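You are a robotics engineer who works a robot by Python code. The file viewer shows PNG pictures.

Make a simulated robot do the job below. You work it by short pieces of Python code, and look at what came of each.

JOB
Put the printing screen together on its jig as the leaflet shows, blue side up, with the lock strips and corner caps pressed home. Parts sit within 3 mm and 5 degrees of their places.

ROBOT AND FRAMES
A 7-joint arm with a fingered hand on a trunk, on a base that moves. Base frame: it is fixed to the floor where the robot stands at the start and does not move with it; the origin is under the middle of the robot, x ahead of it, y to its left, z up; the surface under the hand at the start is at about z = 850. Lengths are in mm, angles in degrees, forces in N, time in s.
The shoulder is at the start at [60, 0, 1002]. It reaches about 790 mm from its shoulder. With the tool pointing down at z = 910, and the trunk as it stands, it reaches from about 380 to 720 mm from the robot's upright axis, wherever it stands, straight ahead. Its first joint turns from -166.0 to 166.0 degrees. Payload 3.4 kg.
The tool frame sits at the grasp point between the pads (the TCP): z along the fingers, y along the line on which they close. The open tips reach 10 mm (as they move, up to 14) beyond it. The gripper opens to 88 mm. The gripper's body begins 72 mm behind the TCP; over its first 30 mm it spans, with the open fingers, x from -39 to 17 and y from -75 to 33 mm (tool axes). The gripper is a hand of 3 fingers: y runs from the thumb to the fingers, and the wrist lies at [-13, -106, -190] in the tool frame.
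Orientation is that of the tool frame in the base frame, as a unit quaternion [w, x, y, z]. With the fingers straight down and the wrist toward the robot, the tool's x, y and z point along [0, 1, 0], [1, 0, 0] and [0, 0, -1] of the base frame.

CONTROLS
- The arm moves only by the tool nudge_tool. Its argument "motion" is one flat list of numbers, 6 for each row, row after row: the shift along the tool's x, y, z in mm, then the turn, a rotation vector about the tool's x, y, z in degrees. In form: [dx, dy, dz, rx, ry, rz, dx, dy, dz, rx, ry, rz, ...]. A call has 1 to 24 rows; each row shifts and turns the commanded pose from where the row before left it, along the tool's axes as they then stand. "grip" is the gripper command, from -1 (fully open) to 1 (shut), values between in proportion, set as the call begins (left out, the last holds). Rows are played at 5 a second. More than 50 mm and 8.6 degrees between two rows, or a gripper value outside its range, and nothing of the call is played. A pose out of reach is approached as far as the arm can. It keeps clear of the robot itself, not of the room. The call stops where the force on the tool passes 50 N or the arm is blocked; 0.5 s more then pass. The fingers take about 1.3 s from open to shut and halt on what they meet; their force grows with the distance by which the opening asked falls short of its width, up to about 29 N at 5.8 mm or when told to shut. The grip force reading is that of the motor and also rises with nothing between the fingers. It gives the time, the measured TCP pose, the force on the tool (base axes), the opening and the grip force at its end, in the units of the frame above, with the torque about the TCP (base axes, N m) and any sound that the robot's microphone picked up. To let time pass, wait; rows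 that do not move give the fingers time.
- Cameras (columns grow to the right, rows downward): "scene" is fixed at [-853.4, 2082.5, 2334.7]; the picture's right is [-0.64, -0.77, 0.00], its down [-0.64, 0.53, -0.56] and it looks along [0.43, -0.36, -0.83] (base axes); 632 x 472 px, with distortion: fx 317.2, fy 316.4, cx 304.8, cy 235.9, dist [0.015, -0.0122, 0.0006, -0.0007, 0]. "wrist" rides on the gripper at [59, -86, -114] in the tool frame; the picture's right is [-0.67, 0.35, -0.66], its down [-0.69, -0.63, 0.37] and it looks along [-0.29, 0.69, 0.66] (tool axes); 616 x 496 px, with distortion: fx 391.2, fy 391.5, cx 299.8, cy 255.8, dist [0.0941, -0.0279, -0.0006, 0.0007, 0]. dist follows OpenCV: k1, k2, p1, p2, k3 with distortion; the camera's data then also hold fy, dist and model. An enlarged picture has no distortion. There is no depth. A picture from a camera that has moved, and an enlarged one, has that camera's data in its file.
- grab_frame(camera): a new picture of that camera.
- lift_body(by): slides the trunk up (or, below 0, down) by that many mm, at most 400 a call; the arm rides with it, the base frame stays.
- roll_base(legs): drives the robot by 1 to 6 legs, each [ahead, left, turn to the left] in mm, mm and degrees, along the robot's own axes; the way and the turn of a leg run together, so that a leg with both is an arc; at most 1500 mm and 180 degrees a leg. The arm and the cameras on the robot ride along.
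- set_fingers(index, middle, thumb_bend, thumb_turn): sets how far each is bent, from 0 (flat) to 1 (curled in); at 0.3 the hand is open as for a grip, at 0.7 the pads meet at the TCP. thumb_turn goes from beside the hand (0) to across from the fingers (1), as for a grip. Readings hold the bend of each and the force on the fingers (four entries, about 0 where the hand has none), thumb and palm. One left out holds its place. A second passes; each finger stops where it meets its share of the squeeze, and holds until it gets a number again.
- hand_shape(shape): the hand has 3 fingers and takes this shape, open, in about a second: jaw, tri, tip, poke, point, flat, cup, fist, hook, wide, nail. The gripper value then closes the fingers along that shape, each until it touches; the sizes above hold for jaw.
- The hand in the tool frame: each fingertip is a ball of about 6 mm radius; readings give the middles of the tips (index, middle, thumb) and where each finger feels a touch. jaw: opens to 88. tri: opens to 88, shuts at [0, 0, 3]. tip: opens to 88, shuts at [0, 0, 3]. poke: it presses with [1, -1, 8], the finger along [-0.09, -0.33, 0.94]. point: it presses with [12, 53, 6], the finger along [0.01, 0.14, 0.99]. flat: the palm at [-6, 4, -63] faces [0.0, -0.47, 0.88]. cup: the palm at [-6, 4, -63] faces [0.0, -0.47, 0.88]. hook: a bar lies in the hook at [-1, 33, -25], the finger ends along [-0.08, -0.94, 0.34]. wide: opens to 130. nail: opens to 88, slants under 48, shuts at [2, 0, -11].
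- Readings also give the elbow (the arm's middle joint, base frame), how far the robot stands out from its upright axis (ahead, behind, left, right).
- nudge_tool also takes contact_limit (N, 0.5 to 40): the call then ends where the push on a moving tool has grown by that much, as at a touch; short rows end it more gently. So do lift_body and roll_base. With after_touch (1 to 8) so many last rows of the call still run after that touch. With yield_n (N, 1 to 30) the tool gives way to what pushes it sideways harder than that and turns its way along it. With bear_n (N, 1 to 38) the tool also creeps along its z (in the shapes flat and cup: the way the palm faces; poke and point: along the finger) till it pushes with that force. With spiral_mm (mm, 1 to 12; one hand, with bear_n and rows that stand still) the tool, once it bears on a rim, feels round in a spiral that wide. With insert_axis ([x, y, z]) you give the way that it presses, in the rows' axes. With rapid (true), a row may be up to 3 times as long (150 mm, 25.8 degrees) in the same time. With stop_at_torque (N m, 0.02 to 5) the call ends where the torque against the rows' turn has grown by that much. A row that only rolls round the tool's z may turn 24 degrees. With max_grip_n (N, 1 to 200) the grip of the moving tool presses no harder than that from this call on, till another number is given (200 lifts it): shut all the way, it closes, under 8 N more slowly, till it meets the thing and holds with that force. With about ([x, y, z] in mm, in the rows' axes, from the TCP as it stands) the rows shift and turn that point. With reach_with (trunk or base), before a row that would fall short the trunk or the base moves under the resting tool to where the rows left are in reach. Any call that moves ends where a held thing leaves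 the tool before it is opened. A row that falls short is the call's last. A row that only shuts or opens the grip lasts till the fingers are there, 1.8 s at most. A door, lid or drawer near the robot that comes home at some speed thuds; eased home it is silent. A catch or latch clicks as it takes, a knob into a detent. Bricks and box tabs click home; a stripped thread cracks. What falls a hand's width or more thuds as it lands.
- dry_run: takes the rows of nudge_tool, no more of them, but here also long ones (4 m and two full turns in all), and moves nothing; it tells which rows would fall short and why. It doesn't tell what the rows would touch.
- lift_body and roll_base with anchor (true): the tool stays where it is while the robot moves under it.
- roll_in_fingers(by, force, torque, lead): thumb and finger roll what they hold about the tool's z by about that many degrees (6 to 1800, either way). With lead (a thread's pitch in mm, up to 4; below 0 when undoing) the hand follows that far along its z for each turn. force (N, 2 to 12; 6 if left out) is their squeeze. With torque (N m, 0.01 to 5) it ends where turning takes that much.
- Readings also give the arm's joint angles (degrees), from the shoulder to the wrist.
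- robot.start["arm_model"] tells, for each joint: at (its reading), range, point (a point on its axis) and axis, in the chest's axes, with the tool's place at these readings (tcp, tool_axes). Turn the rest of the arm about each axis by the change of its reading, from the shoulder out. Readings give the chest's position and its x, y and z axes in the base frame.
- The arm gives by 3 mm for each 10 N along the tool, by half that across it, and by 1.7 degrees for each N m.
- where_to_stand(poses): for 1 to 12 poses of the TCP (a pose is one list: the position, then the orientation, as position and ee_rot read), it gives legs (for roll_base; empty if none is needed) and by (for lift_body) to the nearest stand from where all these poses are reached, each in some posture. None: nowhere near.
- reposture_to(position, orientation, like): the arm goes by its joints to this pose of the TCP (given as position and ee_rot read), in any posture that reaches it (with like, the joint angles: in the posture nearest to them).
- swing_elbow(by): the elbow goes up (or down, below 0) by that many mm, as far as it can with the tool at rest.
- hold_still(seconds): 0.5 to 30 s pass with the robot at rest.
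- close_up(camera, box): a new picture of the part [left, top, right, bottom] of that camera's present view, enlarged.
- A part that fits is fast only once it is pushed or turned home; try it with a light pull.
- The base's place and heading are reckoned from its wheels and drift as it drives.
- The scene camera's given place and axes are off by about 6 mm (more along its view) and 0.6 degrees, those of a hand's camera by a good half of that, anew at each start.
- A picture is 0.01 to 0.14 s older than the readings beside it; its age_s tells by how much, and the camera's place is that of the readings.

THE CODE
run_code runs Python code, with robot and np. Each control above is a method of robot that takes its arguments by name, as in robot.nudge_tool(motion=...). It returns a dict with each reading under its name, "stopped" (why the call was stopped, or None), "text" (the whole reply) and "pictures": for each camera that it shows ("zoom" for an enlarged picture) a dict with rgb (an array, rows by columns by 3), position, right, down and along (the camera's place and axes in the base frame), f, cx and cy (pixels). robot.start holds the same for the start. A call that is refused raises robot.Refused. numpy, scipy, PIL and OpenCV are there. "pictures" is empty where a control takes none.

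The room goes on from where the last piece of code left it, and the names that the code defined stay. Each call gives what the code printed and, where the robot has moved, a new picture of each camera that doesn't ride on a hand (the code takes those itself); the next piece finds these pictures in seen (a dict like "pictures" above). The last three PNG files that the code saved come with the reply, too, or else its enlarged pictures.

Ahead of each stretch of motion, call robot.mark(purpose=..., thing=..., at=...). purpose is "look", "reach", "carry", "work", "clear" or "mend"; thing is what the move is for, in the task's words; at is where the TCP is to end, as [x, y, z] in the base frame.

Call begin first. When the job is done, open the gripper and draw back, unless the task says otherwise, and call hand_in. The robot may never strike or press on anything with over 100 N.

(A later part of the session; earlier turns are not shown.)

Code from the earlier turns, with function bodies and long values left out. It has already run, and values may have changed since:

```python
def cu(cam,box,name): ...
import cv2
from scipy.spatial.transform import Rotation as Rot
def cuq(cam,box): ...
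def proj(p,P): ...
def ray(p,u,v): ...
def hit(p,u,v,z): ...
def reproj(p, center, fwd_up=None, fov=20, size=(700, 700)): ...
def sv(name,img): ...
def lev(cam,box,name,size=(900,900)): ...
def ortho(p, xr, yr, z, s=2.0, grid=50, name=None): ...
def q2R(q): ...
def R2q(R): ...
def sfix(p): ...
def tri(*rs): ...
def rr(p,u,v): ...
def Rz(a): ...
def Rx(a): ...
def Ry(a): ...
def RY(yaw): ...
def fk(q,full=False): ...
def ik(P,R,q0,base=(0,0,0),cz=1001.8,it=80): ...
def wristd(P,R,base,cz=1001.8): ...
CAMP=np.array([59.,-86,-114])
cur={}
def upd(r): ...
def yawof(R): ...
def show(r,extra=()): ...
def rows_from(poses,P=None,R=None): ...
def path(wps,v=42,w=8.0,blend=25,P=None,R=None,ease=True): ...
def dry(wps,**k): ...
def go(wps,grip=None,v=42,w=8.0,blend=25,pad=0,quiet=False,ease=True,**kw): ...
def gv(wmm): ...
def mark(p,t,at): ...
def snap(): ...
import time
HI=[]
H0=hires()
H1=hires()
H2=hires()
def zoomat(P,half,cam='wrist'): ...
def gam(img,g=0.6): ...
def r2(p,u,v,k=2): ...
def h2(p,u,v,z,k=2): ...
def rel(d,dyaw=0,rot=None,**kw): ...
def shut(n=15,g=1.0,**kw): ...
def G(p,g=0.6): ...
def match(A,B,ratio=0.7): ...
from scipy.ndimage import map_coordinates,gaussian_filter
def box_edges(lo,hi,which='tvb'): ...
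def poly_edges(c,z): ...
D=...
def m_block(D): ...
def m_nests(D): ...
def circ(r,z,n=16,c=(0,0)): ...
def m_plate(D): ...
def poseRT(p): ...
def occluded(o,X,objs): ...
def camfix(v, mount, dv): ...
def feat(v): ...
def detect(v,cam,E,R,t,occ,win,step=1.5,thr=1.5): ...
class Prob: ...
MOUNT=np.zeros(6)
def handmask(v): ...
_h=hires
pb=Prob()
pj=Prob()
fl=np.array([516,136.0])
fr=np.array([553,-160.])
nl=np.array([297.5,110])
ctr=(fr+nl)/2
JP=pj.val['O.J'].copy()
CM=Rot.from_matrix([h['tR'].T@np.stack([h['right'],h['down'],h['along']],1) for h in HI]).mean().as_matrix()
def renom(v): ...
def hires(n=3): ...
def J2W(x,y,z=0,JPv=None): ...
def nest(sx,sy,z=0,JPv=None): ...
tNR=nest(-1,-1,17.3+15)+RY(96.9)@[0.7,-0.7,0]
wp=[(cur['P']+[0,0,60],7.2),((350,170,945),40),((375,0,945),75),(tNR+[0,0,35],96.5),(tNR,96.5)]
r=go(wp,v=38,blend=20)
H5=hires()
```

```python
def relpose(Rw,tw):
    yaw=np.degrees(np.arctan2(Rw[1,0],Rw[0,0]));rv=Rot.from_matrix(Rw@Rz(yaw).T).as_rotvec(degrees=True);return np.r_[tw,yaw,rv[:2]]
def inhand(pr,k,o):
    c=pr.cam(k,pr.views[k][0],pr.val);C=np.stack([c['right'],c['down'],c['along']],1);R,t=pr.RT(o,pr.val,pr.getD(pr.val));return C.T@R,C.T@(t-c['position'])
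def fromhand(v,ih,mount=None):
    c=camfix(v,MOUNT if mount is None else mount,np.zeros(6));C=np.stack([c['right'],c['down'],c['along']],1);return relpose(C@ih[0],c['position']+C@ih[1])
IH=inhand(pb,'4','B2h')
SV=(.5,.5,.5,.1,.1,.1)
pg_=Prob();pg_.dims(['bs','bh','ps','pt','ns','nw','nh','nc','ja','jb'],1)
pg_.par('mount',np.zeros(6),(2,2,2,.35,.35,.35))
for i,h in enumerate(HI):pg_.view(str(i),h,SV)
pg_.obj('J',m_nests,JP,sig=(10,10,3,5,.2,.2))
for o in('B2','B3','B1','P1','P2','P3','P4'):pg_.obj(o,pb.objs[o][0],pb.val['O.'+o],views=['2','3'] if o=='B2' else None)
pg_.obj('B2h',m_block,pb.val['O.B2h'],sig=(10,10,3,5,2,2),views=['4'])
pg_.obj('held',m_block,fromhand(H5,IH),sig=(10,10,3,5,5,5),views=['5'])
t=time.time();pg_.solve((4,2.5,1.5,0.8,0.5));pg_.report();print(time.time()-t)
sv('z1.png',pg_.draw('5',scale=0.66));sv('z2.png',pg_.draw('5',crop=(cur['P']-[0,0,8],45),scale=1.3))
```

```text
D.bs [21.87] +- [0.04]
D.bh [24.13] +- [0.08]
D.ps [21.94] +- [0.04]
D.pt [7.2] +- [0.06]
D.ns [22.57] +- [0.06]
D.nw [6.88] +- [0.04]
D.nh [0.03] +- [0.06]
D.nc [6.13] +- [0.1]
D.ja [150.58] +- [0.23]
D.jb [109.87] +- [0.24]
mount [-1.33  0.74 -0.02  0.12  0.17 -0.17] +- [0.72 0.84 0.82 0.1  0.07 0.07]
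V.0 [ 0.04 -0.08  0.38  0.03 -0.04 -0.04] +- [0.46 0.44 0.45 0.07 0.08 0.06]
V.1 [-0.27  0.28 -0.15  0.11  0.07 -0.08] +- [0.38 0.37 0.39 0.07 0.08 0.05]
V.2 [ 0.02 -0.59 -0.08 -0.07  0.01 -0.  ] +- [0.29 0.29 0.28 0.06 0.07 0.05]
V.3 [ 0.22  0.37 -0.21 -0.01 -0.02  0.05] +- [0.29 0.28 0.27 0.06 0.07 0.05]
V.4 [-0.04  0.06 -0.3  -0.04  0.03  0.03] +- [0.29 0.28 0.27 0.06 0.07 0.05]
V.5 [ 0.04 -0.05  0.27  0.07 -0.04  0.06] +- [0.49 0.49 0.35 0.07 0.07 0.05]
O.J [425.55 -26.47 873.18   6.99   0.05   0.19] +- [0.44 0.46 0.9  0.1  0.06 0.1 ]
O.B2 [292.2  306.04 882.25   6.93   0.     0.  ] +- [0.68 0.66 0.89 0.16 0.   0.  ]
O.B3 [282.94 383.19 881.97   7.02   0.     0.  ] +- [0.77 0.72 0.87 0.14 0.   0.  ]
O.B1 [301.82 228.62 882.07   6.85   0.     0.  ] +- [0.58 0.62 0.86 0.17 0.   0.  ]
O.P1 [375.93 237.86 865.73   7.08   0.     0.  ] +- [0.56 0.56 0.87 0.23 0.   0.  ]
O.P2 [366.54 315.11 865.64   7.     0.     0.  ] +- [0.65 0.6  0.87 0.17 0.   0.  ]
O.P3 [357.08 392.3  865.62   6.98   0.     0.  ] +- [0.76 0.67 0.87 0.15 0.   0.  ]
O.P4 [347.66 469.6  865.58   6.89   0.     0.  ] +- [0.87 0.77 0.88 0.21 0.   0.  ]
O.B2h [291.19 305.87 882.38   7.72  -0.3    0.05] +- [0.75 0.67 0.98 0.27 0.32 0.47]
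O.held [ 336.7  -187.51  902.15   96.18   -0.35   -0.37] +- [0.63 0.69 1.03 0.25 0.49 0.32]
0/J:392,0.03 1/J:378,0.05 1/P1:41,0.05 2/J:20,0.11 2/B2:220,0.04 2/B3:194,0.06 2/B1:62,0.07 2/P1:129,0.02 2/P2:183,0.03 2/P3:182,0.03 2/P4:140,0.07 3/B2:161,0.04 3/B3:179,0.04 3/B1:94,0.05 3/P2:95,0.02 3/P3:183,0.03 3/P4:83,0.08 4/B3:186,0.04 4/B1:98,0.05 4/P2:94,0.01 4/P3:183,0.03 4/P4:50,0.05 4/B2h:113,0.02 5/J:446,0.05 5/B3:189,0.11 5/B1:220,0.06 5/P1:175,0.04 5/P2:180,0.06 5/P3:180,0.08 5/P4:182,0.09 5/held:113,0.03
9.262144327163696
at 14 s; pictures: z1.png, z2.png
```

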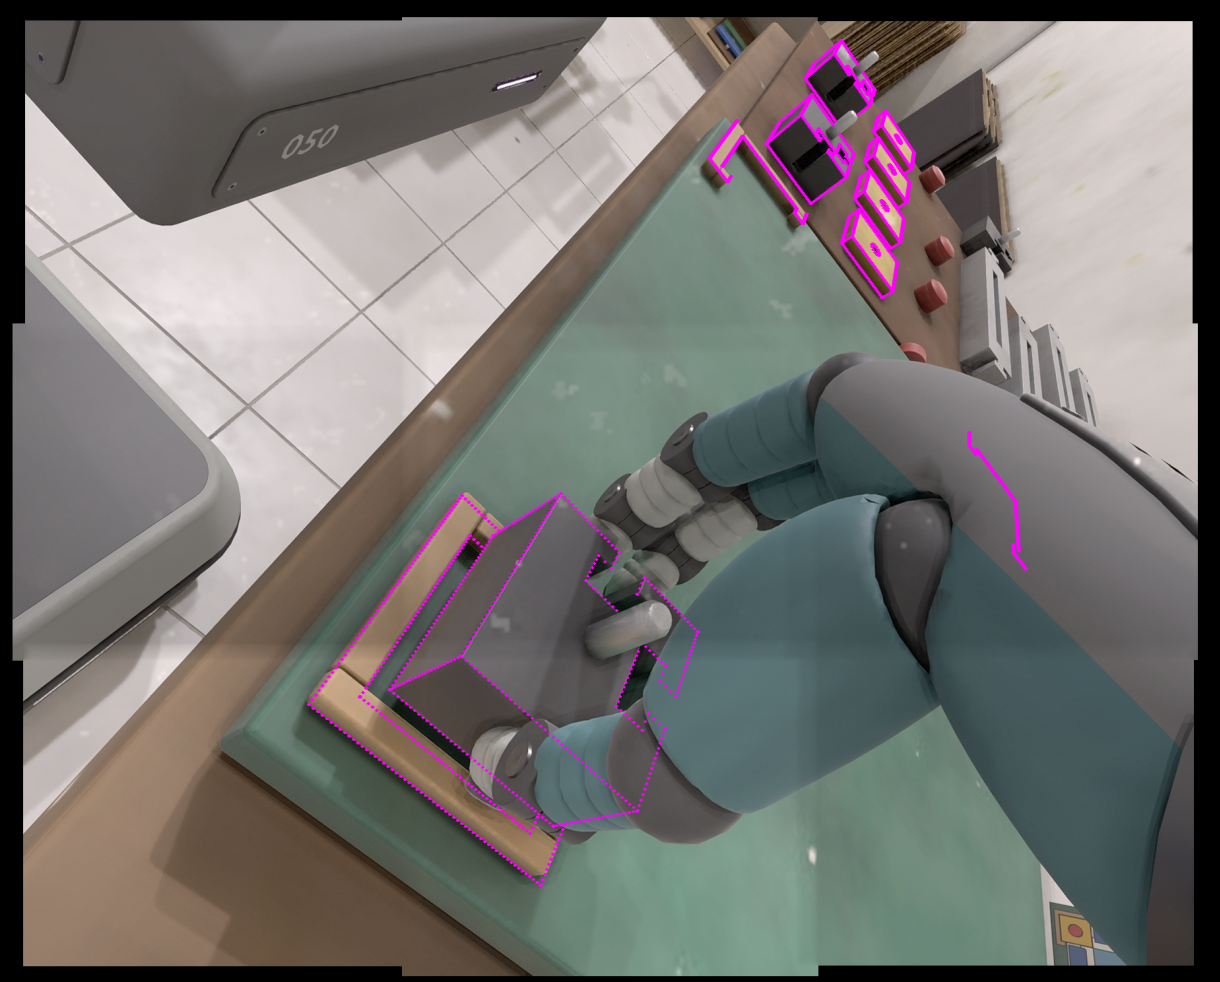

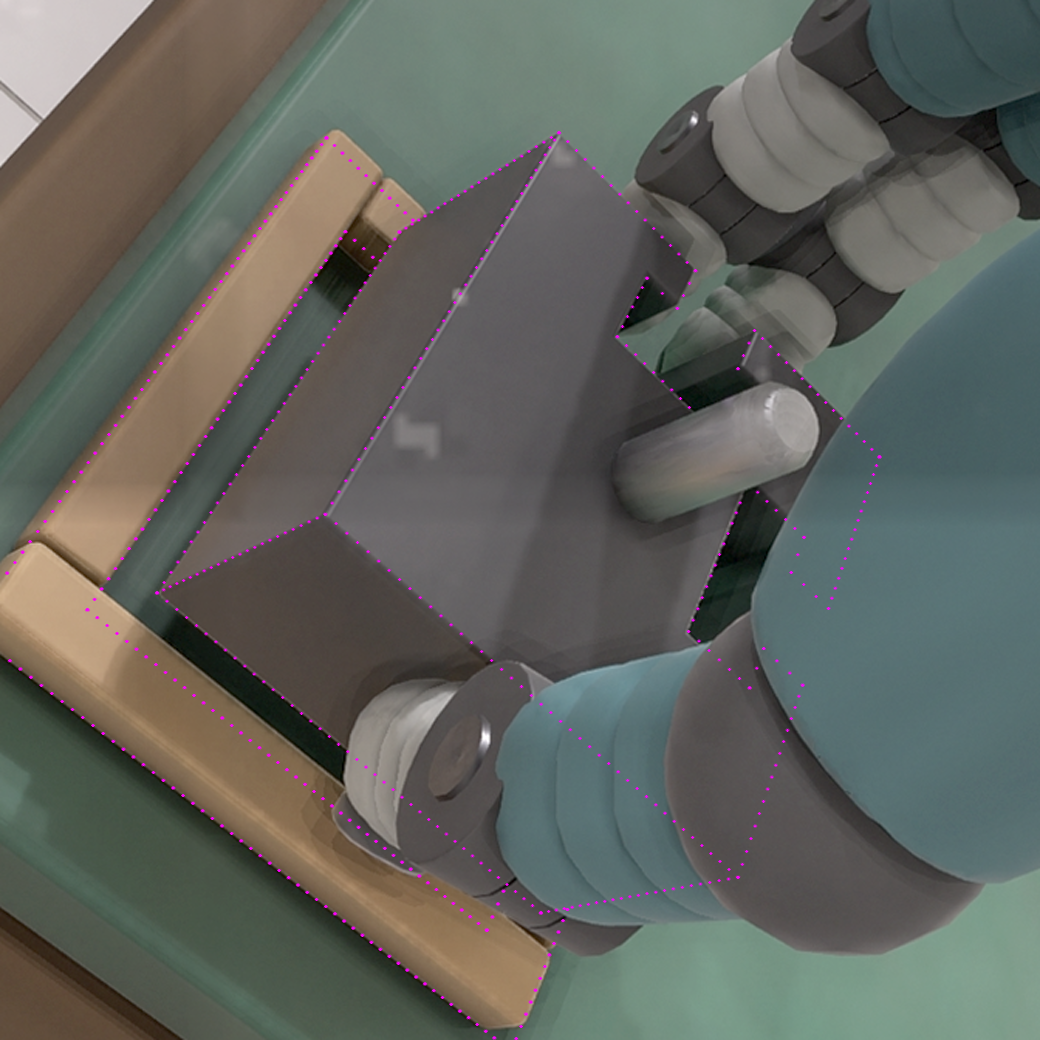

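```python
def prism(c,z0,z1,which='tvb'):
    c=np.array(c,float);A=np.sum(c[:,0]*np.roll(c[:,1],-1)-c[:,1]*np.roll(c[:,0],-1));sg=np.sign(A)
    hole='h' in which
    E=[];n=len(c);Ns=[]
    for i in range(n):
        d=c[(i+1)%n]-c[i];d/=np.linalg.norm(d);Ns.append(np.array([d[1],-d[0],0])*sg*(-1 if hole else 1))
    for i in range(n):
        a,b=c[i],c[(i+1)%n]
        if 't' in which:E.append([(*a,z1),(*b,z1),Ns[i],(0,0,1)])
        if 'b' in which:E.append([(*a,z0),(*b,z0),Ns[i],(0,0,-1)])
        if 'v' in which and np.cross(Ns[i-1],Ns[i])[2]*sg>0:E.append([(*a,z0),(*a,z1),Ns[i-1],Ns[i]])
    return E
def rect(x0,x1,y0,y1): return [(x0,y0),(x1,y0),(x1,y1),(x0,y1)]
def ngon(r,n=12): return [(r*np.cos(a),r*np.sin(a)) for a in np.arange(n)*2*np.pi/n]
D.update(rb=0.3,rn=1.0,rp=0.3,nh=6.0)
def m_block(D):
    s,h,o,l,w,d=D['bs'],D['bh'],D['so'],D['sl'],D['sw'],D['sd']
    c=[(-s,s),(s,s),(s,o),(s-l,o),(s-l,w),(s-d,w),(s-d,-w),(s-l,-w),(s-l,-o),(s,-o),(s,-s),(o,-s),(o,-s+l),(w,-s+l),(w,-s+d),(-w,-s+d),(-w,-s+l),(-o,-s+l),(-o,-s),(-s,-s)]
    E=prism(c,-h,0,'t')+prism(rect(-s,s,-s,s),-h,0,'vb')
    return np.array(E,float),np.array([((-s,-s,-h),(s,s,0)),((-3,-3,0),(3,3,D['ph']+1))],float),D['rb']
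def m_nests(D):
    s,w,h,cw=D['ns'],D['nw'],D['nh'],D['nc'];E=[];B=[]
    c0=np.array([(s+w,s+w),(s+w,-s-w),(s-cw,-s-w),(s-cw,-s),(s,-s),(s,s),(-s,s),(-s,s-cw),(-s-w,s-cw),(-s-w,s+w)])
    for sx in(1,-1):
        for sy in(1,-1):
            T=lambda p:(sx*(D['jb']+p[0]),sy*(D['ja']+p[1]),p[2])
            E+=prism((c0+[D['jb'],D['ja']])*[sx,sy],0,h,'tb')
            for lo,hi in[((s,-s-w,0),(s+w,s+w,h)),((-s-w,s,0),(s+w,s+w,h)),((s-cw,-s-w,0),(s,-s,h)),((-s-w,s-cw,0),(-s,s,h))]:
                a,b=np.array(T(lo)),np.array(T(hi));B.append((np.minimum(a,b),np.maximum(a,b)))
    return np.array(E,float),np.array(B,float),D['rn']
def m_plate(D):
    s,t=D['ps'],D['pt']
    return np.array(prism(rect(-s,s,-s,s),-t,0)+prism(ngon(D['hr']),-t,0,'th'),float),np.array([((-s,-s,-t),(s,s,0))],float),D['rp']
def samples(E,rad,R,t,o,step):
    L=np.linalg.norm(E[:,1]-E[:,0],axis=1);mg=np.minimum(1.0+rad,L*0.3);n=np.clip((L-2*mg)/step,1,60).astype(int)
    ids=np.repeat(np.arange(len(E)),n);k=np.concatenate([np.arange(a) for a in n])
    ts=(mg[ids]+(k+.5)/n[ids]*(L-2*mg)[ids])/L[ids]
    Xl=E[ids,0]+ts[:,None]*(E[ids,1]-E[ids,0]);e=(E[ids,1]-E[ids,0])/L[ids,None]
    vw=R.T@(o-t)-Xl;n1,n2=E[ids,2],E[ids,3];f1=(vw*n1).sum(1)>0;f2=(vw*n2).sum(1)>0
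    m=np.cross(vw,e);m/=np.linalg.norm(m,axis=1)[:,None]+1e-12;m*=np.sign((m*(n1+n2)).sum(1))[:,None]
    m=np.where((f1&f2)[:,None],(n1+n2)/np.sqrt(2),m);off=m-(n1+n2)
    keep=(f1^f2)|(f1&f2&(rad<0.7))
    return ids[keep],ts[keep],off[keep],Xl[keep],e[keep]
def detect(v,cam,mod,R,t,occ,win,step=1.5,thr=1.5):
    E,B,rad=mod
    ids,ts,of,Xl,e=samples(E,rad,R,t,cam['position'],step)
    if len(ids)==0:return None
    X0=Xl@R.T+t;X=(Xl+rad*of)@R.T+t;dX=e@R.T
    dep=(X-cam['position'])@cam['along']
    uv=proj(cam,X);tg=proj(cam,X+0.1*dX)-uv;tg/=np.linalg.norm(tg,axis=1)[:,None]+1e-12;nr=np.c_[-tg[:,1],tg[:,0]]
    H_,W_=v['rgb'].shape[:2];m=handmask(v)
    ok=(dep>20)&(uv[:,0]>6)&(uv[:,0]<W_-7)&(uv[:,1]>6)&(uv[:,1]<H_-7)
    ok[ok]&=m[uv[ok,1].astype(int),uv[ok,0].astype(int)]==0
    ok[ok]&=~occluded(cam['position'],X0[ok],occ)
    ids,ts,of,uv,tg,nr,dep=[a[ok] for a in(ids,ts,of,uv,tg,nr,dep)]
    if len(ids)==0:return None
    wpx=np.maximum(win*cam['f']/dep,2.0);K=int(np.ceil(wpx.max()))+2
    o=np.arange(-K,K+0.01,0.5);F=feat(v);prof=0
    for a in(-2,-1,0,1,2):
        pp=uv[:,None,:]+o[None,:,None]*nr[:,None,:]+a*tg[:,None,:]
        prof=prof+np.stack([map_coordinates(F[c],[pp[...,1],pp[...,0]],order=1,mode='nearest') for c in range(3)],-1)/5
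    g=np.linalg.norm(prof[:,4:]-prof[:,:-4],axis=2)/2/np.sqrt(3);oo=o[2:-2]
    pk=(g[:,1:-1]>=g[:,:-2])&(g[:,1:-1]>g[:,2:])&(np.abs(oo[1:-1])[None]<=wpx[:,None])
    sc=np.where(pk,g[:,1:-1]*np.exp(-0.5*(oo[1:-1][None]/wpx[:,None])**2*1.5),0);j=sc.argmax(1)+1;I=np.arange(len(j))
    good=(sc.max(1)>0)&(g[I,j]>thr)
    a,b,c=g[I,j-1],g[I,j],g[I,j+1];off=oo[j]+0.5*0.5*(a-c)/(a-2*b+c-1e-9)
    meas=uv+off[:,None]*nr
    if good.sum()==0:return None
    return dict(ids=ids[good],ts=ts[good],of=of[good],m=meas[good],n=nr[good],sc=(dep/cam['f'])[good])
def _observe(s,win,thr=1.5):
    s.obs=[];Dv=s.getD(s.val)
    for k,imgs in s.views.items():
        here=[o for o in s.objs if s.objs[o][1] is None or k in s.objs[o][1]]
        mod={o:s.objs[o][0](Dv) for o in here};rt={o:s.RT(o,s.val,Dv) for o in here}
        occ=[(*rt[o],mod[o][1]) for o in here]
        for i,v in enumerate(imgs):
            cam=s.cam(k,v,s.val)
            for o in here:
                if len(mod[o][0])==0:continue
                d=detect(v,cam,mod[o],*rt[o],occ,win,thr=thr)
                if d is not None:s.obs.append((k,i,o,d))
def _res(s,val,split=False):
    Dv=s.getD(val);rt={};cams={};out=[];key=tuple(Dv.values())
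    if getattr(s,'_k',None)!=key:s._k=key;s._mod={}
    mod=s._mod
    for k,i,o,d in s.obs:
        f=s.objs[o][0]
        if f not in mod:mod[f]=f(Dv)
        if o not in rt:rt[o]=s.RT(o,val,Dv)
        if (k,i) not in cams:cams[k,i]=s.cam(k,s.views[k][i],val)
        E,_,rad=mod[f];X=(E[d['ids'],0]+d['ts'][:,None]*(E[d['ids'],1]-E[d['ids'],0])+rad*d['of'])@rt[o][0].T+rt[o][1]
        out.append(((proj(cams[k,i],X)-d['m'])*d['n']).sum(1)*d['sc'])
    return out if split else np.concatenate(out)
def _draw(s,k,i=0,scale=1,crop=None,g=0.65,step=1.0):
    v=s.views[k][i];cam=s.cam(k,v,s.val);Dv=s.getD(s.val)
    img=gam(v['rgb'],g);x0=y0=0
    if crop is not None:
        P,half=crop;uv=proj(cam,P)[0];h=int(half*cam['f']/((np.array(P)-cam['position'])@cam['along']))
        x0,y0=int(uv[0]-h),int(uv[1]-h);img=cv2.warpAffine(img,np.array([[1,0,-x0],[0,1,-y0]],float),(2*h,2*h));scale=scale*400/h
    img=cv2.resize(img,None,fx=scale,fy=scale,interpolation=cv2.INTER_CUBIC if scale>1 else cv2.INTER_AREA)
    here=[o for o in s.objs if s.objs[o][1] is None or k in s.objs[o][1]]
    occ=[(*s.RT(o,s.val,Dv),s.objs[o][0](Dv)[1]) for o in here];m=handmask(v)
    for o,(R,t,B) in zip(here,occ):
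        E,_,rad=s.objs[o][0](Dv)
        if len(E)==0:continue
        ids,ts,of,Xl,e=samples(E,rad,R,t,cam['position'],step);X0=Xl@R.T+t;X=(Xl+rad*of)@R.T+t
        X=X[((X-cam['position'])@cam['along']>20)&~occluded(cam['position'],X0,occ)]
        if len(X)==0:continue
        for u0 in proj(cam,X):
            u=(u0-[x0,y0]+.5)*scale-.5
            if 0<=u[0]<img.shape[1] and 0<=u[1]<img.shape[0] and 0<=u0[0]<m.shape[1] and 0<=u0[1]<m.shape[0] and not m[int(u0[1]),int(u0[0])]:cv2.circle(img,(int(u[0]*8),int(u[1]*8)),7,(255,0,255),-1,cv2.LINE_AA,3)
    return img
Prob.observe=_observe;Prob.res=_res;Prob.draw=_draw
old=pg_
pg_=Prob();pg_.dims(['bs','bh','ps','pt','ns','nw','nh','nc','ja','jb'],1);pg_.dims(['rb','rn','rp'],0.2)
pg_.par('mount',np.zeros(6),(2,2,2,.35,.35,.35));pg_.val['mount']=old.val['mount'].copy()
for i,h in enumerate(HI):pg_.view(str(i),h,SV);pg_.val['V.%d'%i]=old.val['V.%d'%i].copy()
pg_.obj('J',m_nests,(425.55,-26.47,867.3,7.0),sig=(10,10,3,5,.1,.1))
for o in('B2','B3','B1','P1','P2','P3','P4'):pg_.obj(o,m_block if o[0]=='B' else m_plate,old.val['O.'+o],views=['2','3'] if o=='B2' else None)
pg_.obj('B2h',m_block,old.val['O.B2h'],sig=(10,10,3,5,2,2),views=['4'])
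pg_.obj('held',m_block,old.val['O.held'],sig=(10,10,3,5,5,5),views=['5'])
t=time.time();pg_.solve((1.5,1.0,0.6,0.4));pg_.report();print(time.time()-t)
sv('z1.png',np.hstack([pg_.draw('1',crop=((516,136,870),50)),pg_.draw('5',crop=((298,110,870),50))]));sv('z2.png',pg_.draw('5',crop=(cur['P']-[0,5,18],50),scale=1.3))
```

```text
D.bs [21.96] +- [0.05]
D.bh [24.29] +- [0.1]
D.ps [22.01] +- [0.05]
D.pt [7.42] +- [0.09]
D.ns [22.6] +- [0.08]
D.nw [7.03] +- [0.09]
D.nh [5.8] +- [0.17]
D.nc [6.15] +- [0.21]
D.ja [150.29] +- [0.23]
D.jb [109.96] +- [0.23]
D.rb [0.29] +- [0.12]
D.rn [1.06] +- [0.17]
D.rp [0.27] +- [0.13]
mount [-1.53  0.28 -0.44  0.09  0.19 -0.16] +- [0.73 0.82 0.83 0.09 0.07 0.07]
V.0 [ 0.18  0.04  0.27  0.03 -0.06 -0.02] +- [0.45 0.44 0.42 0.07 0.09 0.06]
V.1 [-0.43  0.22  0.11  0.05  0.04 -0.05] +- [0.38 0.37 0.36 0.07 0.08 0.06]
V.2 [ 0.05 -0.62 -0.07 -0.05  0.03 -0.01] +- [0.29 0.28 0.28 0.06 0.07 0.05]
V.3 [ 0.22  0.36 -0.27 -0.02 -0.01  0.03] +- [0.29 0.28 0.27 0.06 0.07 0.05]
V.4 [-0.04  0.05 -0.38 -0.04  0.04  0.01] +- [0.29 0.28 0.27 0.06 0.07 0.05]
V.5 [ 0.02 -0.06  0.28  0.07 -0.01  0.04] +- [0.49 0.49 0.36 0.07 0.07 0.05]
O.J [425.45 -26.06 867.92   6.96   0.05   0.07] +- [0.46 0.47 0.9  0.1  0.06 0.08]
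O.B2 [292.15 306.44 882.41   6.88   0.     0.  ] +- [0.69 0.65 0.89 0.16 0.   0.  ]
O.B3 [282.91 383.81 882.14   7.05   0.     0.  ] +- [0.78 0.72 0.87 0.15 0.   0.  ]
O.B1 [301.69 228.96 882.28   6.78   0.     0.  ] +- [0.59 0.61 0.86 0.18 0.   0.  ]
O.P1 [375.89 238.13 865.87   7.01   0.     0.  ] +- [0.56 0.56 0.87 0.23 0.   0.  ]
O.P2 [366.55 315.47 865.79   6.94   0.     0.  ] +- [0.65 0.6  0.87 0.17 0.   0.  ]
O.P3 [357.19 392.81 865.72   6.94   0.     0.  ] +- [0.76 0.68 0.87 0.16 0.   0.  ]
O.P4 [347.88 470.21 865.63   6.81   0.     0.  ] +- [0.87 0.78 0.88 0.21 0.   0.  ]
O.B2h [291.11 306.29 882.57   7.66  -0.35   0.05] +- [0.76 0.67 0.98 0.27 0.33 0.47]
O.held [ 336.24 -187.62  902.46   96.11   -0.36   -0.41] +- [0.62 0.71 1.04 0.26 0.49 0.33]
0/J:178,0.04 1/J:170,0.05 1/P1:41,0.03 2/J:9,0.08 2/B2:219,0.03 2/B3:149,0.05 2/B1:62,0.07 2/P1:129,0.03 2/P2:182,0.03 2/P3:153,0.03 2/P4:139,0.05 3/B2:160,0.03 3/B3:173,0.05 3/B1:90,0.06 3/P2:95,0.03 3/P3:153,0.03 3/P4:83,0.09 4/B3:179,0.07 4/B1:94,0.05 4/P2:94,0.03 4/P3:153,0.04 4/P4:50,0.07 4/B2h:113,0.02 5/J:237,0.04 5/B3:187,0.11 5/B1:219,0.07 5/P1:174,0.04 5/P2:178,0.06 5/P3:180,0.06 5/P4:159,0.08 5/held:112,0.02
5.056288957595825
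at 14 s; pictures: z1.png, z2.png
```

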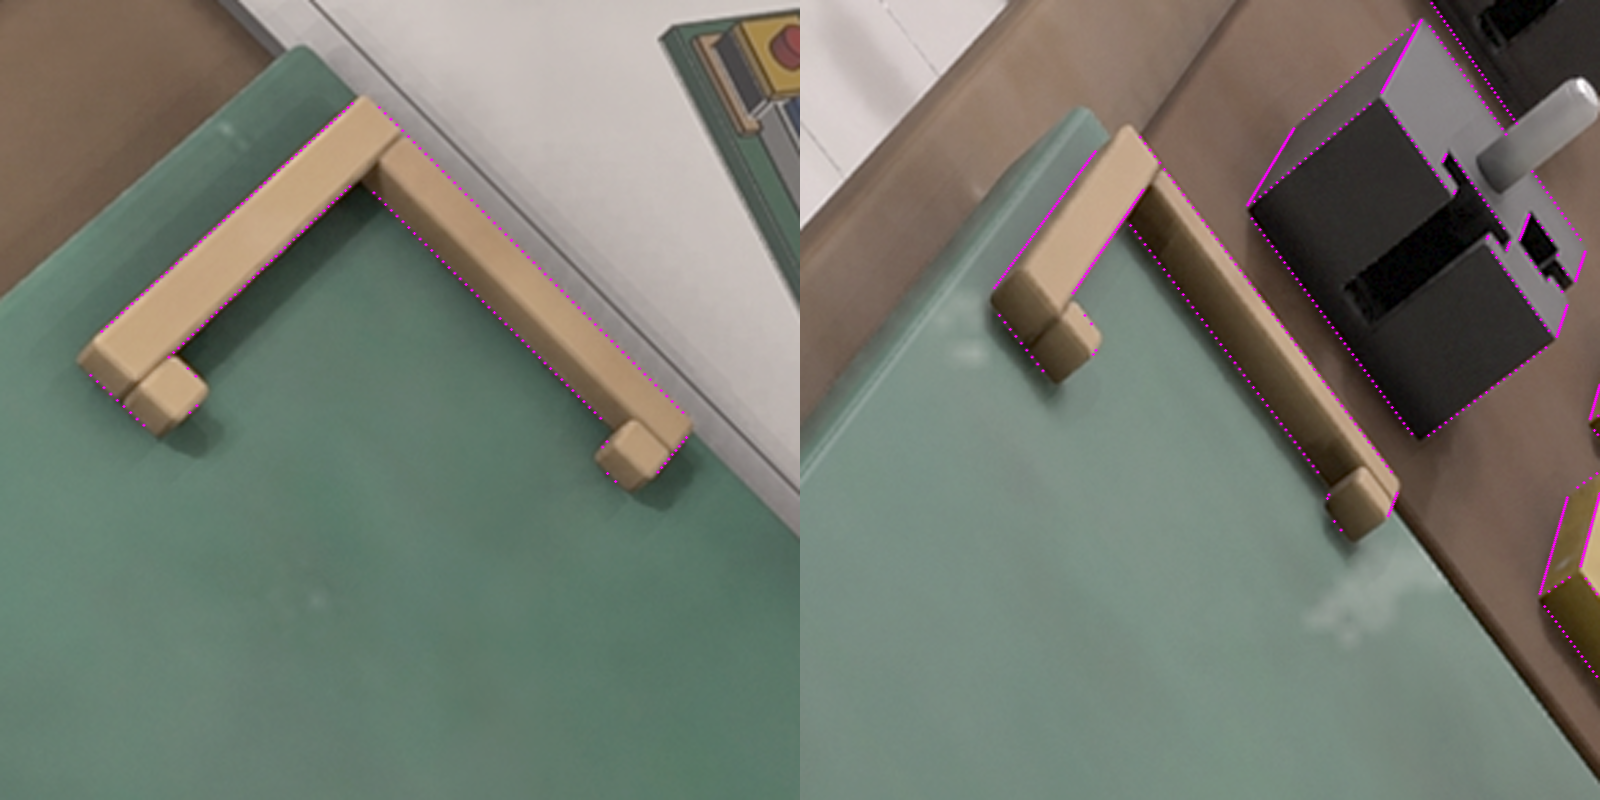

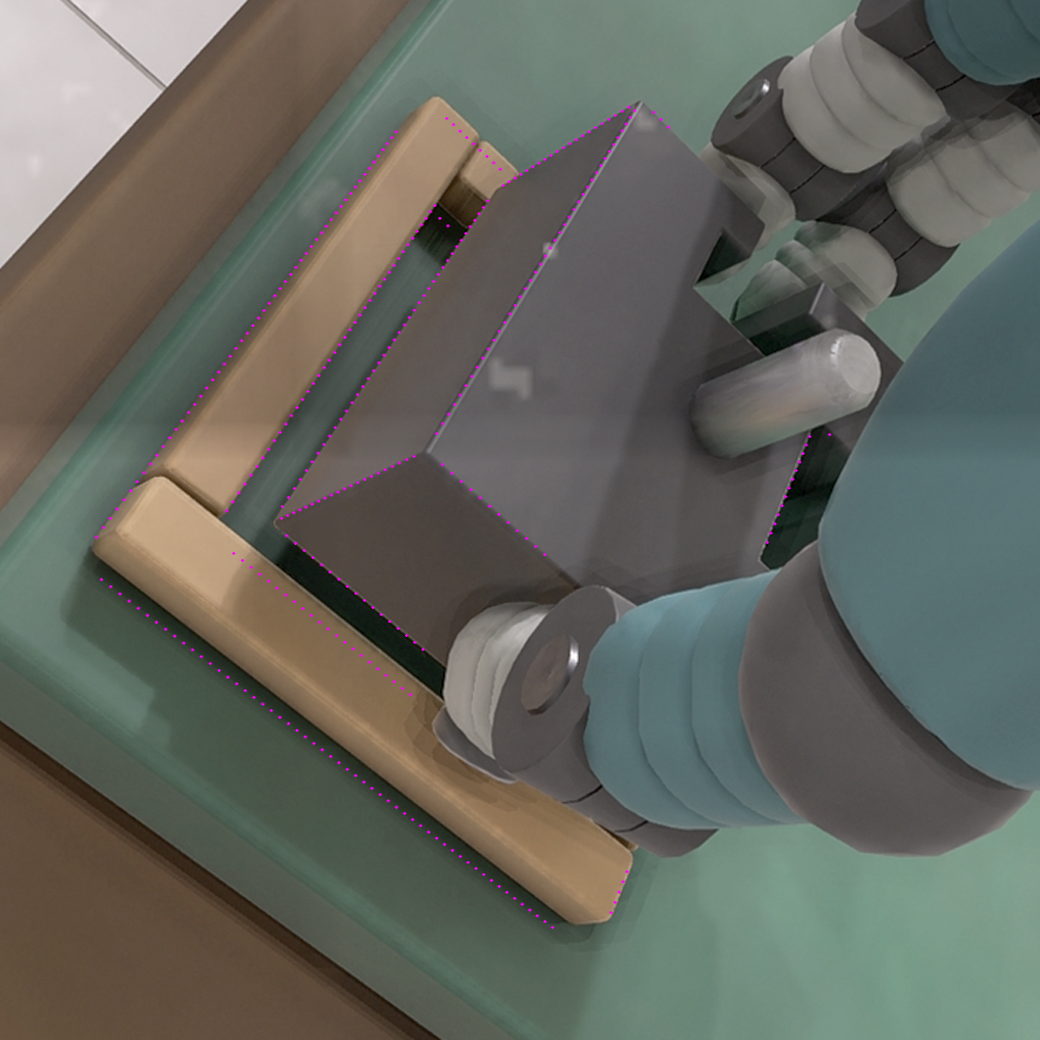

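```python
pg_.val['V.5'][1]-=2.2;pg_.val['O.held'][1]-=2.2
pg_.solve((1.5,1.0,1.0,0.6,0.4));pg_.report()
sv('z2.png',pg_.draw('5',crop=(cur['P']-[0,5,18],50),scale=1.3))
```

```text
D.bs [21.97] +- [0.05]
D.bh [24.33] +- [0.1]
D.ps [22.03] +- [0.05]
D.pt [7.43] +- [0.09]
D.ns [22.6] +- [0.08]
D.nw [7.03] +- [0.09]
D.nh [5.82] +- [0.17]
D.nc [6.14] +- [0.23]
D.ja [150.05] +- [0.23]
D.jb [109.96] +- [0.24]
D.rb [0.3] +- [0.12]
D.rn [1.06] +- [0.17]
D.rp [0.27] +- [0.13]
mount [-1.96  0.12 -0.83  0.08  0.19 -0.14] +- [0.73 0.82 0.83 0.09 0.07 0.07]
V.0 [ 0.22  0.03  0.1   0.02 -0.05 -0.01] +- [0.45 0.44 0.42 0.07 0.08 0.06]
V.1 [-0.45  0.12  0.07  0.04  0.04 -0.06] +- [0.37 0.37 0.36 0.07 0.08 0.06]
V.2 [ 0.03 -0.6   0.01 -0.04  0.02 -0.01] +- [0.29 0.28 0.28 0.06 0.07 0.05]
V.3 [ 0.22  0.41 -0.23 -0.01 -0.01  0.03] +- [0.29 0.28 0.27 0.06 0.07 0.05]
V.4 [-0.03  0.11 -0.35 -0.04  0.05  0.01] +- [0.29 0.28 0.27 0.06 0.07 0.05]
V.5 [ 0.02 -0.09  0.34  0.07  0.01  0.04] +- [0.49 0.49 0.35 0.07 0.07 0.05]
O.J [424.92 -25.5  868.06   6.92  -0.01   0.03] +- [0.45 0.47 0.9  0.1  0.06 0.08]
O.B2 [291.83 306.91 882.39   6.86   0.     0.  ] +- [0.68 0.65 0.89 0.16 0.   0.  ]
O.B3 [282.59 384.35 882.18   7.02   0.     0.  ] +- [0.77 0.72 0.87 0.15 0.   0.  ]
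O.B1 [301.35 229.38 882.25   6.77   0.     0.  ] +- [0.59 0.61 0.86 0.17 0.   0.  ]
O.P1 [375.65 238.52 865.79   6.99   0.     0.  ] +- [0.56 0.55 0.87 0.23 0.   0.  ]
O.P2 [366.33 315.92 865.73   6.91   0.     0.  ] +- [0.65 0.6  0.87 0.17 0.   0.  ]
O.P3 [356.98 393.34 865.69   6.92   0.     0.  ] +- [0.75 0.68 0.87 0.16 0.   0.  ]
O.P4 [347.67 470.81 865.63   6.78   0.     0.  ] +- [0.87 0.78 0.88 0.2  0.   0.  ]
O.B2h [290.8  306.77 882.55   7.65  -0.34   0.03] +- [0.76 0.67 0.98 0.27 0.32 0.47]
O.held [ 335.81 -187.96  902.47   96.1    -0.33   -0.38] +- [0.62 0.7  1.03 0.25 0.49 0.33]
0/J:178,0.04 1/J:168,0.05 1/P1:41,0.03 2/J:9,0.06 2/B2:219,0.03 2/B3:149,0.05 2/B1:62,0.06 2/P1:129,0.02 2/P2:182,0.03 2/P3:153,0.03 2/P4:139,0.05 3/B2:160,0.03 3/B3:173,0.05 3/B1:90,0.06 3/P2:95,0.03 3/P3:153,0.03 3/P4:83,0.09 4/B3:179,0.06 4/B1:93,0.05 4/P2:94,0.03 4/P3:153,0.04 4/P4:50,0.07 4/B2h:113,0.02 5/J:256,0.04 5/B3:188,0.12 5/B1:220,0.06 5/P1:174,0.03 5/P2:178,0.06 5/P3:180,0.06 5/P4:159,0.08 5/held:112,0.02
at 14 s; pictures: z2.png
```

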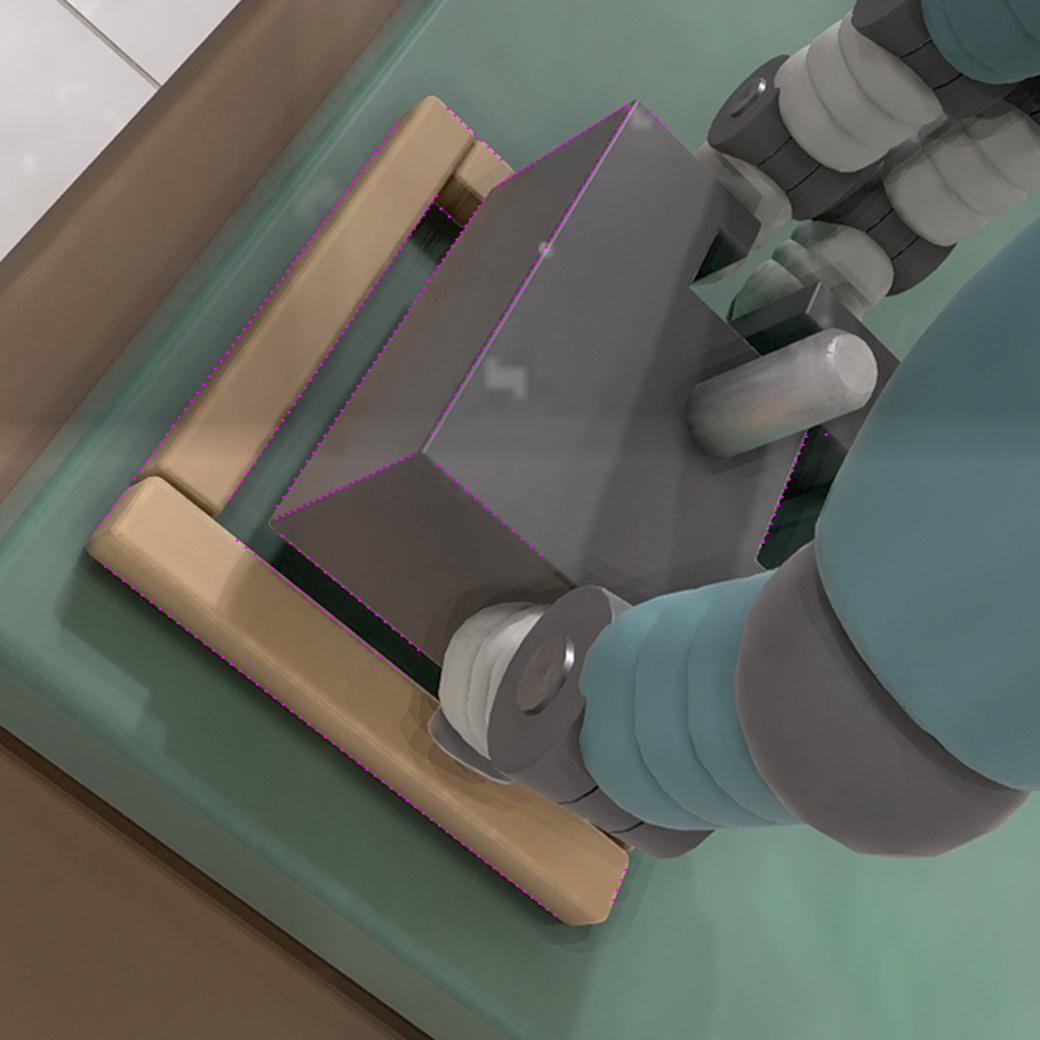

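```python
for k in('bs','bh','ps','pt','ns','nw','nh','nc','ja','jb','rb','rn','rp'):D[k]=float(pg_.val['D.'+k][0])
D.update(bs=22.0,ja=150.,jb=110.)
MOUNT=pg_.val['mount'].copy();JP=pg_.val['O.J'].copy();JP[4:]=0
WORLD={o:(pg_.objs[o][0],pg_.val['O.'+o].copy()) for o in('B1','B3','P1','P2','P3','P4')}
WORLD['J']=(m_nests,JP)
IH=inhand(pg_,'5','held')
def locate(v,held=None,ih=None,wins=(2.5,1.5,0.8,0.5),vs=(1.5,1.5,0.8,.15,.15,.15),skip=(),free={},hs=(1,1,1,2,2,2),rep=True,dv=None):
    p=Prob();p.view('v',v,vs)
    if dv is not None:p.val['V.v']=np.array(dv,float)
    for o,(m,ps) in WORLD.items():
        if o in skip:continue
        p.obj(o,m,ps,sig=free.get(o,(0.05,0.05,0.05,0.05,0,0) if o!='J' else 0))
    if held is not None:
        ps=fromhand(v[0] if isinstance(v,list) else v,ih);p.obj('held',held,ps,sig=hs)
        if dv is not None:p.val['O.held'][:3]+=dv[:3]
    p.solve(wins)
    if rep:p.report(('V.','O.held')+tuple('O.'+o for o in free))
    return p
def correct(pose,target,dz=0,tilt=True):
    # world move of the TCP that takes the held part from pose to target (both x,y,z,yaw,rx,ry)
    R1,t1=poseRT(pose);R2,t2=poseRT(list(target)+[0]*(6-len(target)))
    dR=R2@R1.T if tilt else Rz(target[3]-pose[3])
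    return t2+dR@(cur['P']-t1)+[0,0,dz],dR@cur['R']
hp=pg_.val['O.held']
P,R=correct(hp,[*nest(-1,-1,D['bh']),JP[3]+90],dz=8)
print(P-cur['P']);r=go([(P,R)]);print(P)
H6=hires();p=locate(H6,m_block,IH);print(nest(-1,-1,D['bh']))
```

```text
[-2.06  0.34 -2.08]
t 15.1 P [333.7, -187.2, 894.2] yaw 97.34 tilt [0.54 0.61] F [-0.7, -0.1, -0.3] T [0.05, -0.04, -0.01] w 37.1 gf 15.8 stop: None
   | touch: [[5.2, 20.5, 2.6], [-9.4, 21.2, 2.5], [-0.2, -22.2, 1.6]]
   | joints allow a turn about the tool's z of: [120.0, -90.0]
[ 333.74 -187.56  893.32]
V.v [ 0.58 -0.3  -0.21  0.11  0.07 -0.14] +- [0.07 0.12 0.16 0.02 0.04 0.01]
O.held [ 333.98 -187.67  900.6    97.06   -0.06   -0.09] +- [0.16 0.34 0.48 0.23 0.48 0.32]
v/B1:219,0.07 v/B3:194,0.11 v/P1:166,0.03 v/P2:179,0.07 v/P3:181,0.06 v/P4:159,0.09 v/J:253,0.05 v/held:112,0.03
[ 333.8  -187.66  892.39]
at 15 s; pictures: scene, 173_zoom.png, 174_zoom.png, 175_zoom.png
```

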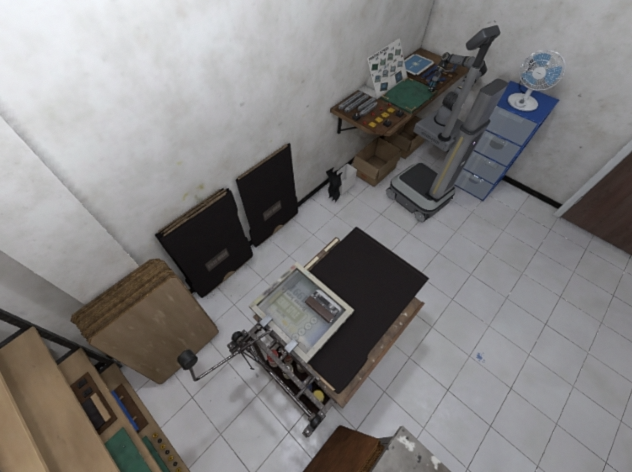

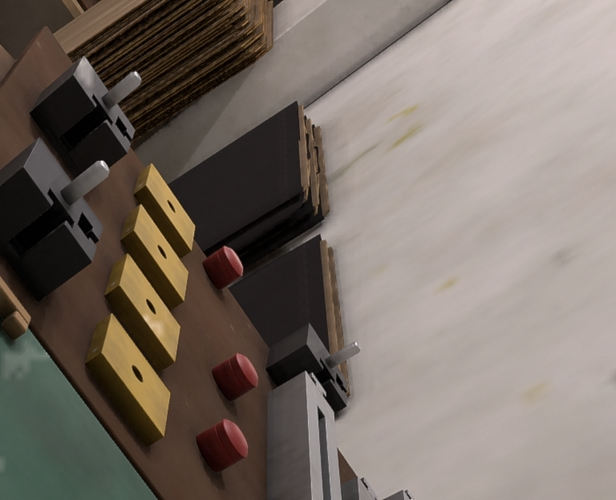

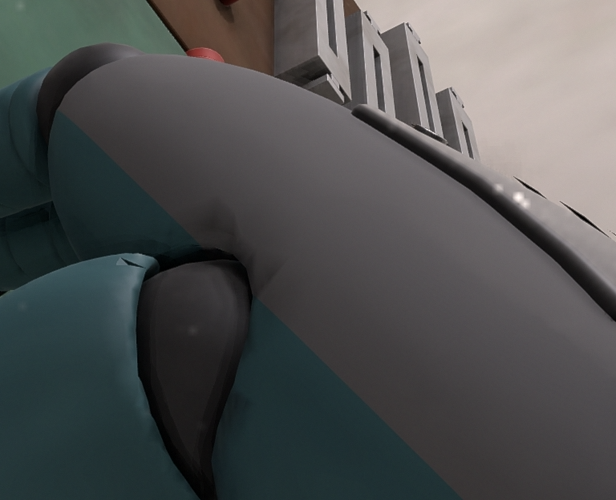

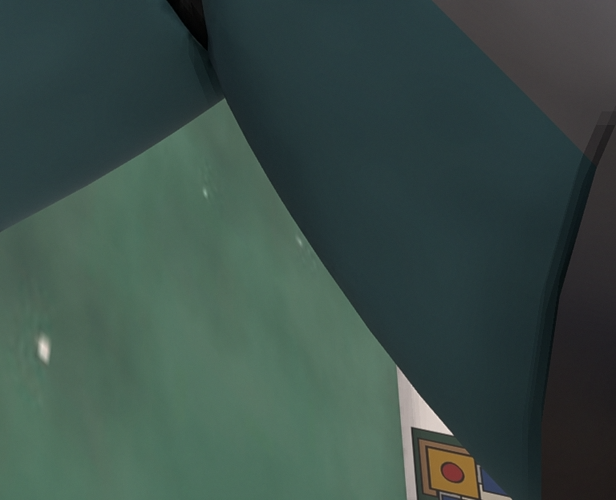

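```python
def down(d,lim=4,step=3.0,lat=(0,0),**kw):
    n=max(1,int(np.ceil(abs(d)/step)));v=cur['R'].T@np.array([lat[0],lat[1],-d])/n
    r=upd(robot.nudge_tool(motion=[float(x) for x in list(v)+[0,0,0]]*n,contact_limit=lim,**kw));show(r);return r
r=down(10,4)
H7=hires();p=locate(H7,m_block,IH);print(nest(-1,-1,D['bh']))
sv('z2.png',p.draw('v',crop=(cur['P']-[0,5,8],50),scale=0.8))
```

```text
t 16.5 P [333.3, -190.2, 890.9] yaw 97.34 tilt [0.54 0.61] F [0.5, 0.4, 0.7] T [0.01, 0.0, -0.02] w 37.2 gf 16.2 stop: stopped in row 4: the force on the tool changed by as much as was asked; the commanded pose now lies on the row's line, as far along as the tool got
   | touch: [[5.0, 21.4, 2.9], [-9.4, 21.1, 3.1], [-1.3, -22.7, 2.4]]
   | joints allow a turn about the tool's z of: [120.0, -90.0]
   | stopped in row 4: the force on the tool changed by as much as was asked; the commanded pose now lies on the row's line, as far along as the tool got
V.v [ 0.39  0.81  0.74  0.07  0.06 -0.1 ] +- [0.07 0.12 0.16 0.02 0.04 0.01]
O.held [ 333.79 -189.08  898.38   97.4    -0.32    0.18] +- [0.15 0.34 0.46 0.23 0.49 0.32]
v/B1:217,0.07 v/B3:190,0.12 v/P1:174,0.03 v/P2:178,0.06 v/P3:182,0.05 v/P4:156,0.08 v/J:246,0.04 v/held:110,0.03
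[ 333.8  -187.66  892.39]
at 16 s; pictures: scene, z2.png
```

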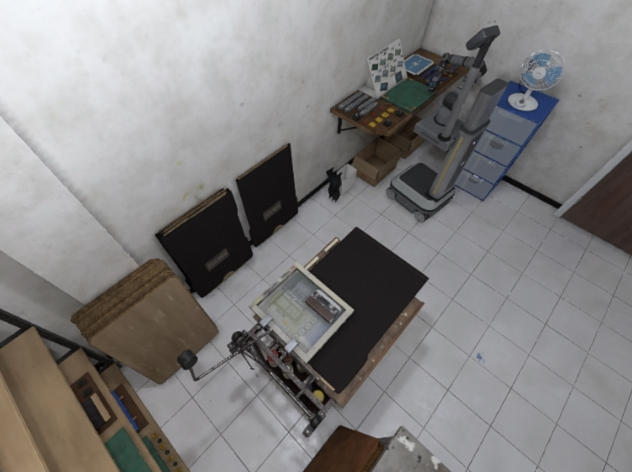

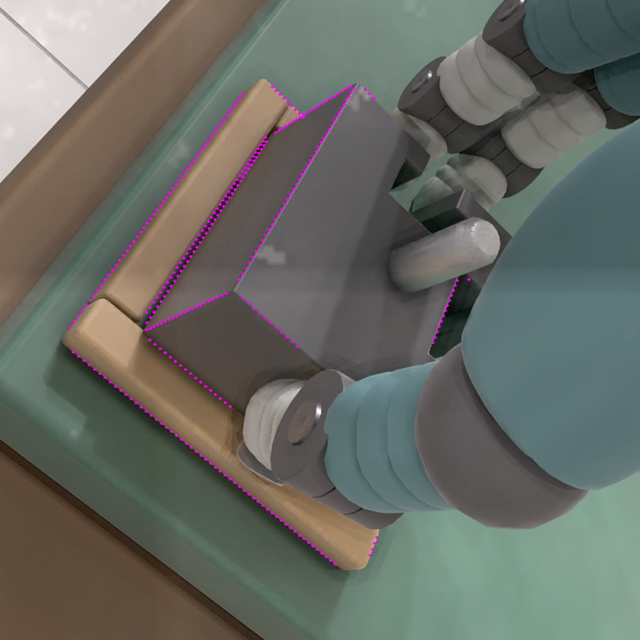

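```python
def bear(n,lat=(0,0),dyaw=0,rows=4,nlat=1,**kw):
    v=cur['R'].T@np.array([lat[0],lat[1],0])/nlat
    m=([float(x) for x in v]+[0,0,float(-dyaw/nlat)])*nlat+[0.0]*6*rows
    r=upd(robot.nudge_tool(motion=m,bear_n=n,**kw));show(r);return r
mark('carry','corner block',cur['P']+[0,1.4,-6])
r=bear(3,lat=(0,1.4),dyaw=-0.4,rows=5,nlat=2)
H7=hires();p=locate(H7,m_block,IH);print(nest(-1,-1,D['bh']))
sv('z2.png',p.draw('v',crop=(cur['P']-[0,5,8],50),scale=0.8))
```

```text
t 18.1 P [332.9, -189.2, 890.9] yaw 96.77 tilt [0.44 0.37] F [-0.1, -0.4, 2.8] T [-0.05, 0.0, 0.04] w 36.8 gf 15.7 stop: None
   | mean force: [0.23, -0.68, 2.45]
   | touch: [[4.8, 21.3, 3.0], [-8.6, 20.1, 2.7], [-1.4, -23.2, 2.3]]
   | joints allow a turn about the tool's z of: [120.0, -90.0]
V.v [ 0.73  0.39  0.25  0.04  0.09 -0.04] +- [0.07 0.12 0.15 0.02 0.04 0.01]
O.held [ 333.78 -188.59  898.15   97.09   -1.21    0.05] +- [0.16 0.33 0.46 0.24 0.48 0.33]
v/B1:217,0.06 v/B3:175,0.09 v/P1:171,0.03 v/P2:181,0.08 v/P3:182,0.10 v/P4:159,0.09 v/J:243,0.03 v/held:110,0.04
[ 333.8  -187.66  892.39]
at 18 s; pictures: scene, z2.png
```

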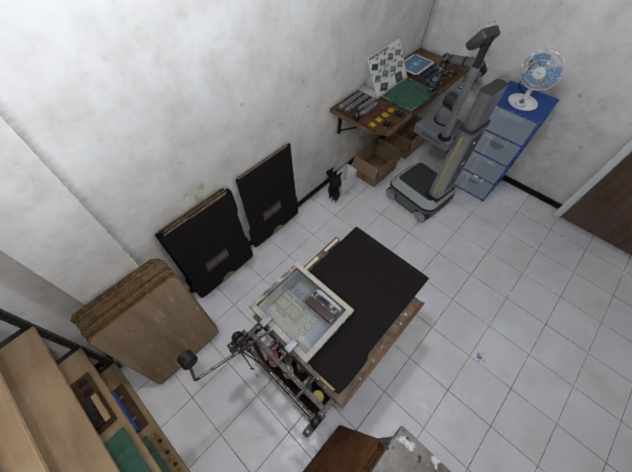

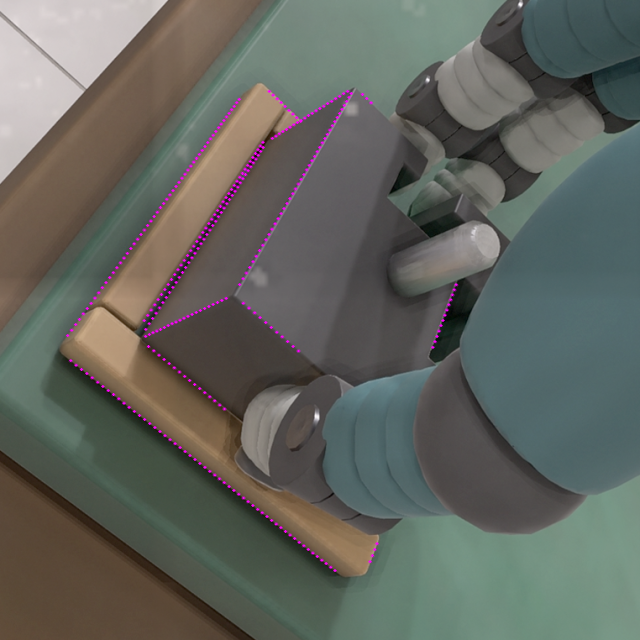

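```python
r=bear(1.5,lat=(-0.1,1.8),rows=6,nlat=2)
H7=hires();p=locate(H7,m_block,IH);print(nest(-1,-1,D['bh']))
sv('z2.png',p.draw('v',crop=(cur['P']-[0,5,8],50),scale=0.8))
```

```text
t 19.9 P [332.6, -187.8, 889.8] yaw 96.76 tilt [0.65 0.61] F [0.1, -1.1, -0.3] T [0.04, 0.01, 0.03] w 37.0 gf 16.5 stop: None
   | mean force: [0.22, -0.7, -0.33]
   | touch: [[5.0, 21.3, 2.5], [-9.1, 21.2, 3.2], [-1.2, -24.1, 1.8]]
   | joints allow a turn about the tool's z of: [120.0, -90.0]
V.v [ 0.98  0.67 -0.3   0.03  0.01 -0.06] +- [0.08 0.12 0.15 0.02 0.04 0.01]
O.held [ 333.85 -187.97  897.06   97.     -1.6     2.03] +- [0.16 0.35 0.48 0.25 0.55 0.37]
v/B1:216,0.07 v/B3:175,0.11 v/P1:169,0.03 v/P2:181,0.07 v/P3:183,0.09 v/P4:156,0.08 v/J:222,0.04 v/held:97,0.03
[ 333.8  -187.66  892.39]
at 20 s; pictures: scene, z2.png
```

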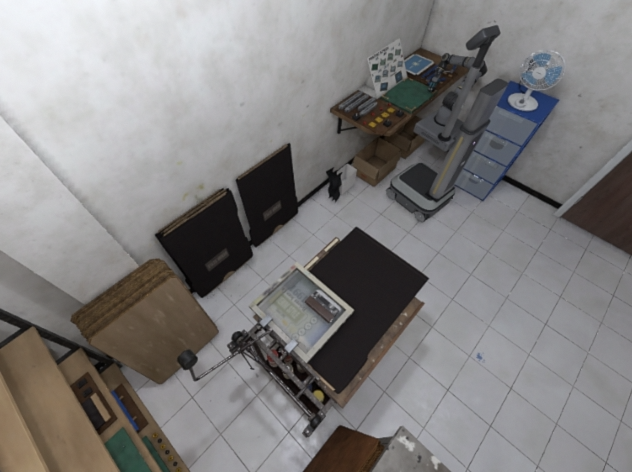

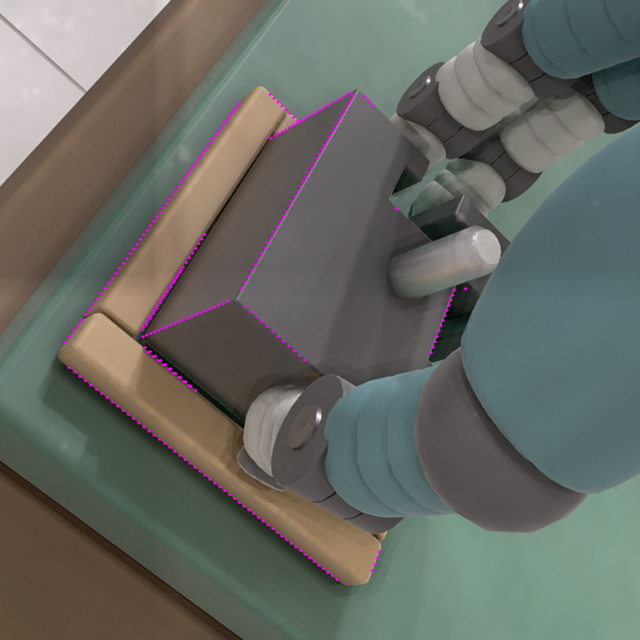

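```python
z=zoomat(nest(-1,-1,8)+[-8,-5,0],32);sv('z1.png',cv2.resize(gam(z['rgb'],0.5),None,fx=2,fy=2,interpolation=cv2.INTER_CUBIC))
z=zoomat(nest(-1,-1,8),60,'scene');sv('z2.png',cv2.resize(gam(z['rgb'],0.6),None,fx=1.5,fy=1.5,interpolation=cv2.INTER_CUBIC))
def corners(p,o='held',h=None,s=22):
    R,t=poseRT(p.val['O.'+o]);Rj,tj=poseRT(JP);h=D['bh'] if h is None else h
    return np.array([Rj.T@(R@[a,b,-h]+t-tj) for a,b in rect(-s,s,-s,s)])
print(corners(p)-[-110,-150,0])
```

```text
[[ 21.09 -22.85   4.36]
 [ 21.01  21.13   3.34]
 [-22.95  21.1    5.04]
 [-22.87 -22.89   6.06]]
at 20 s; pictures: z1.png, z2.png
```

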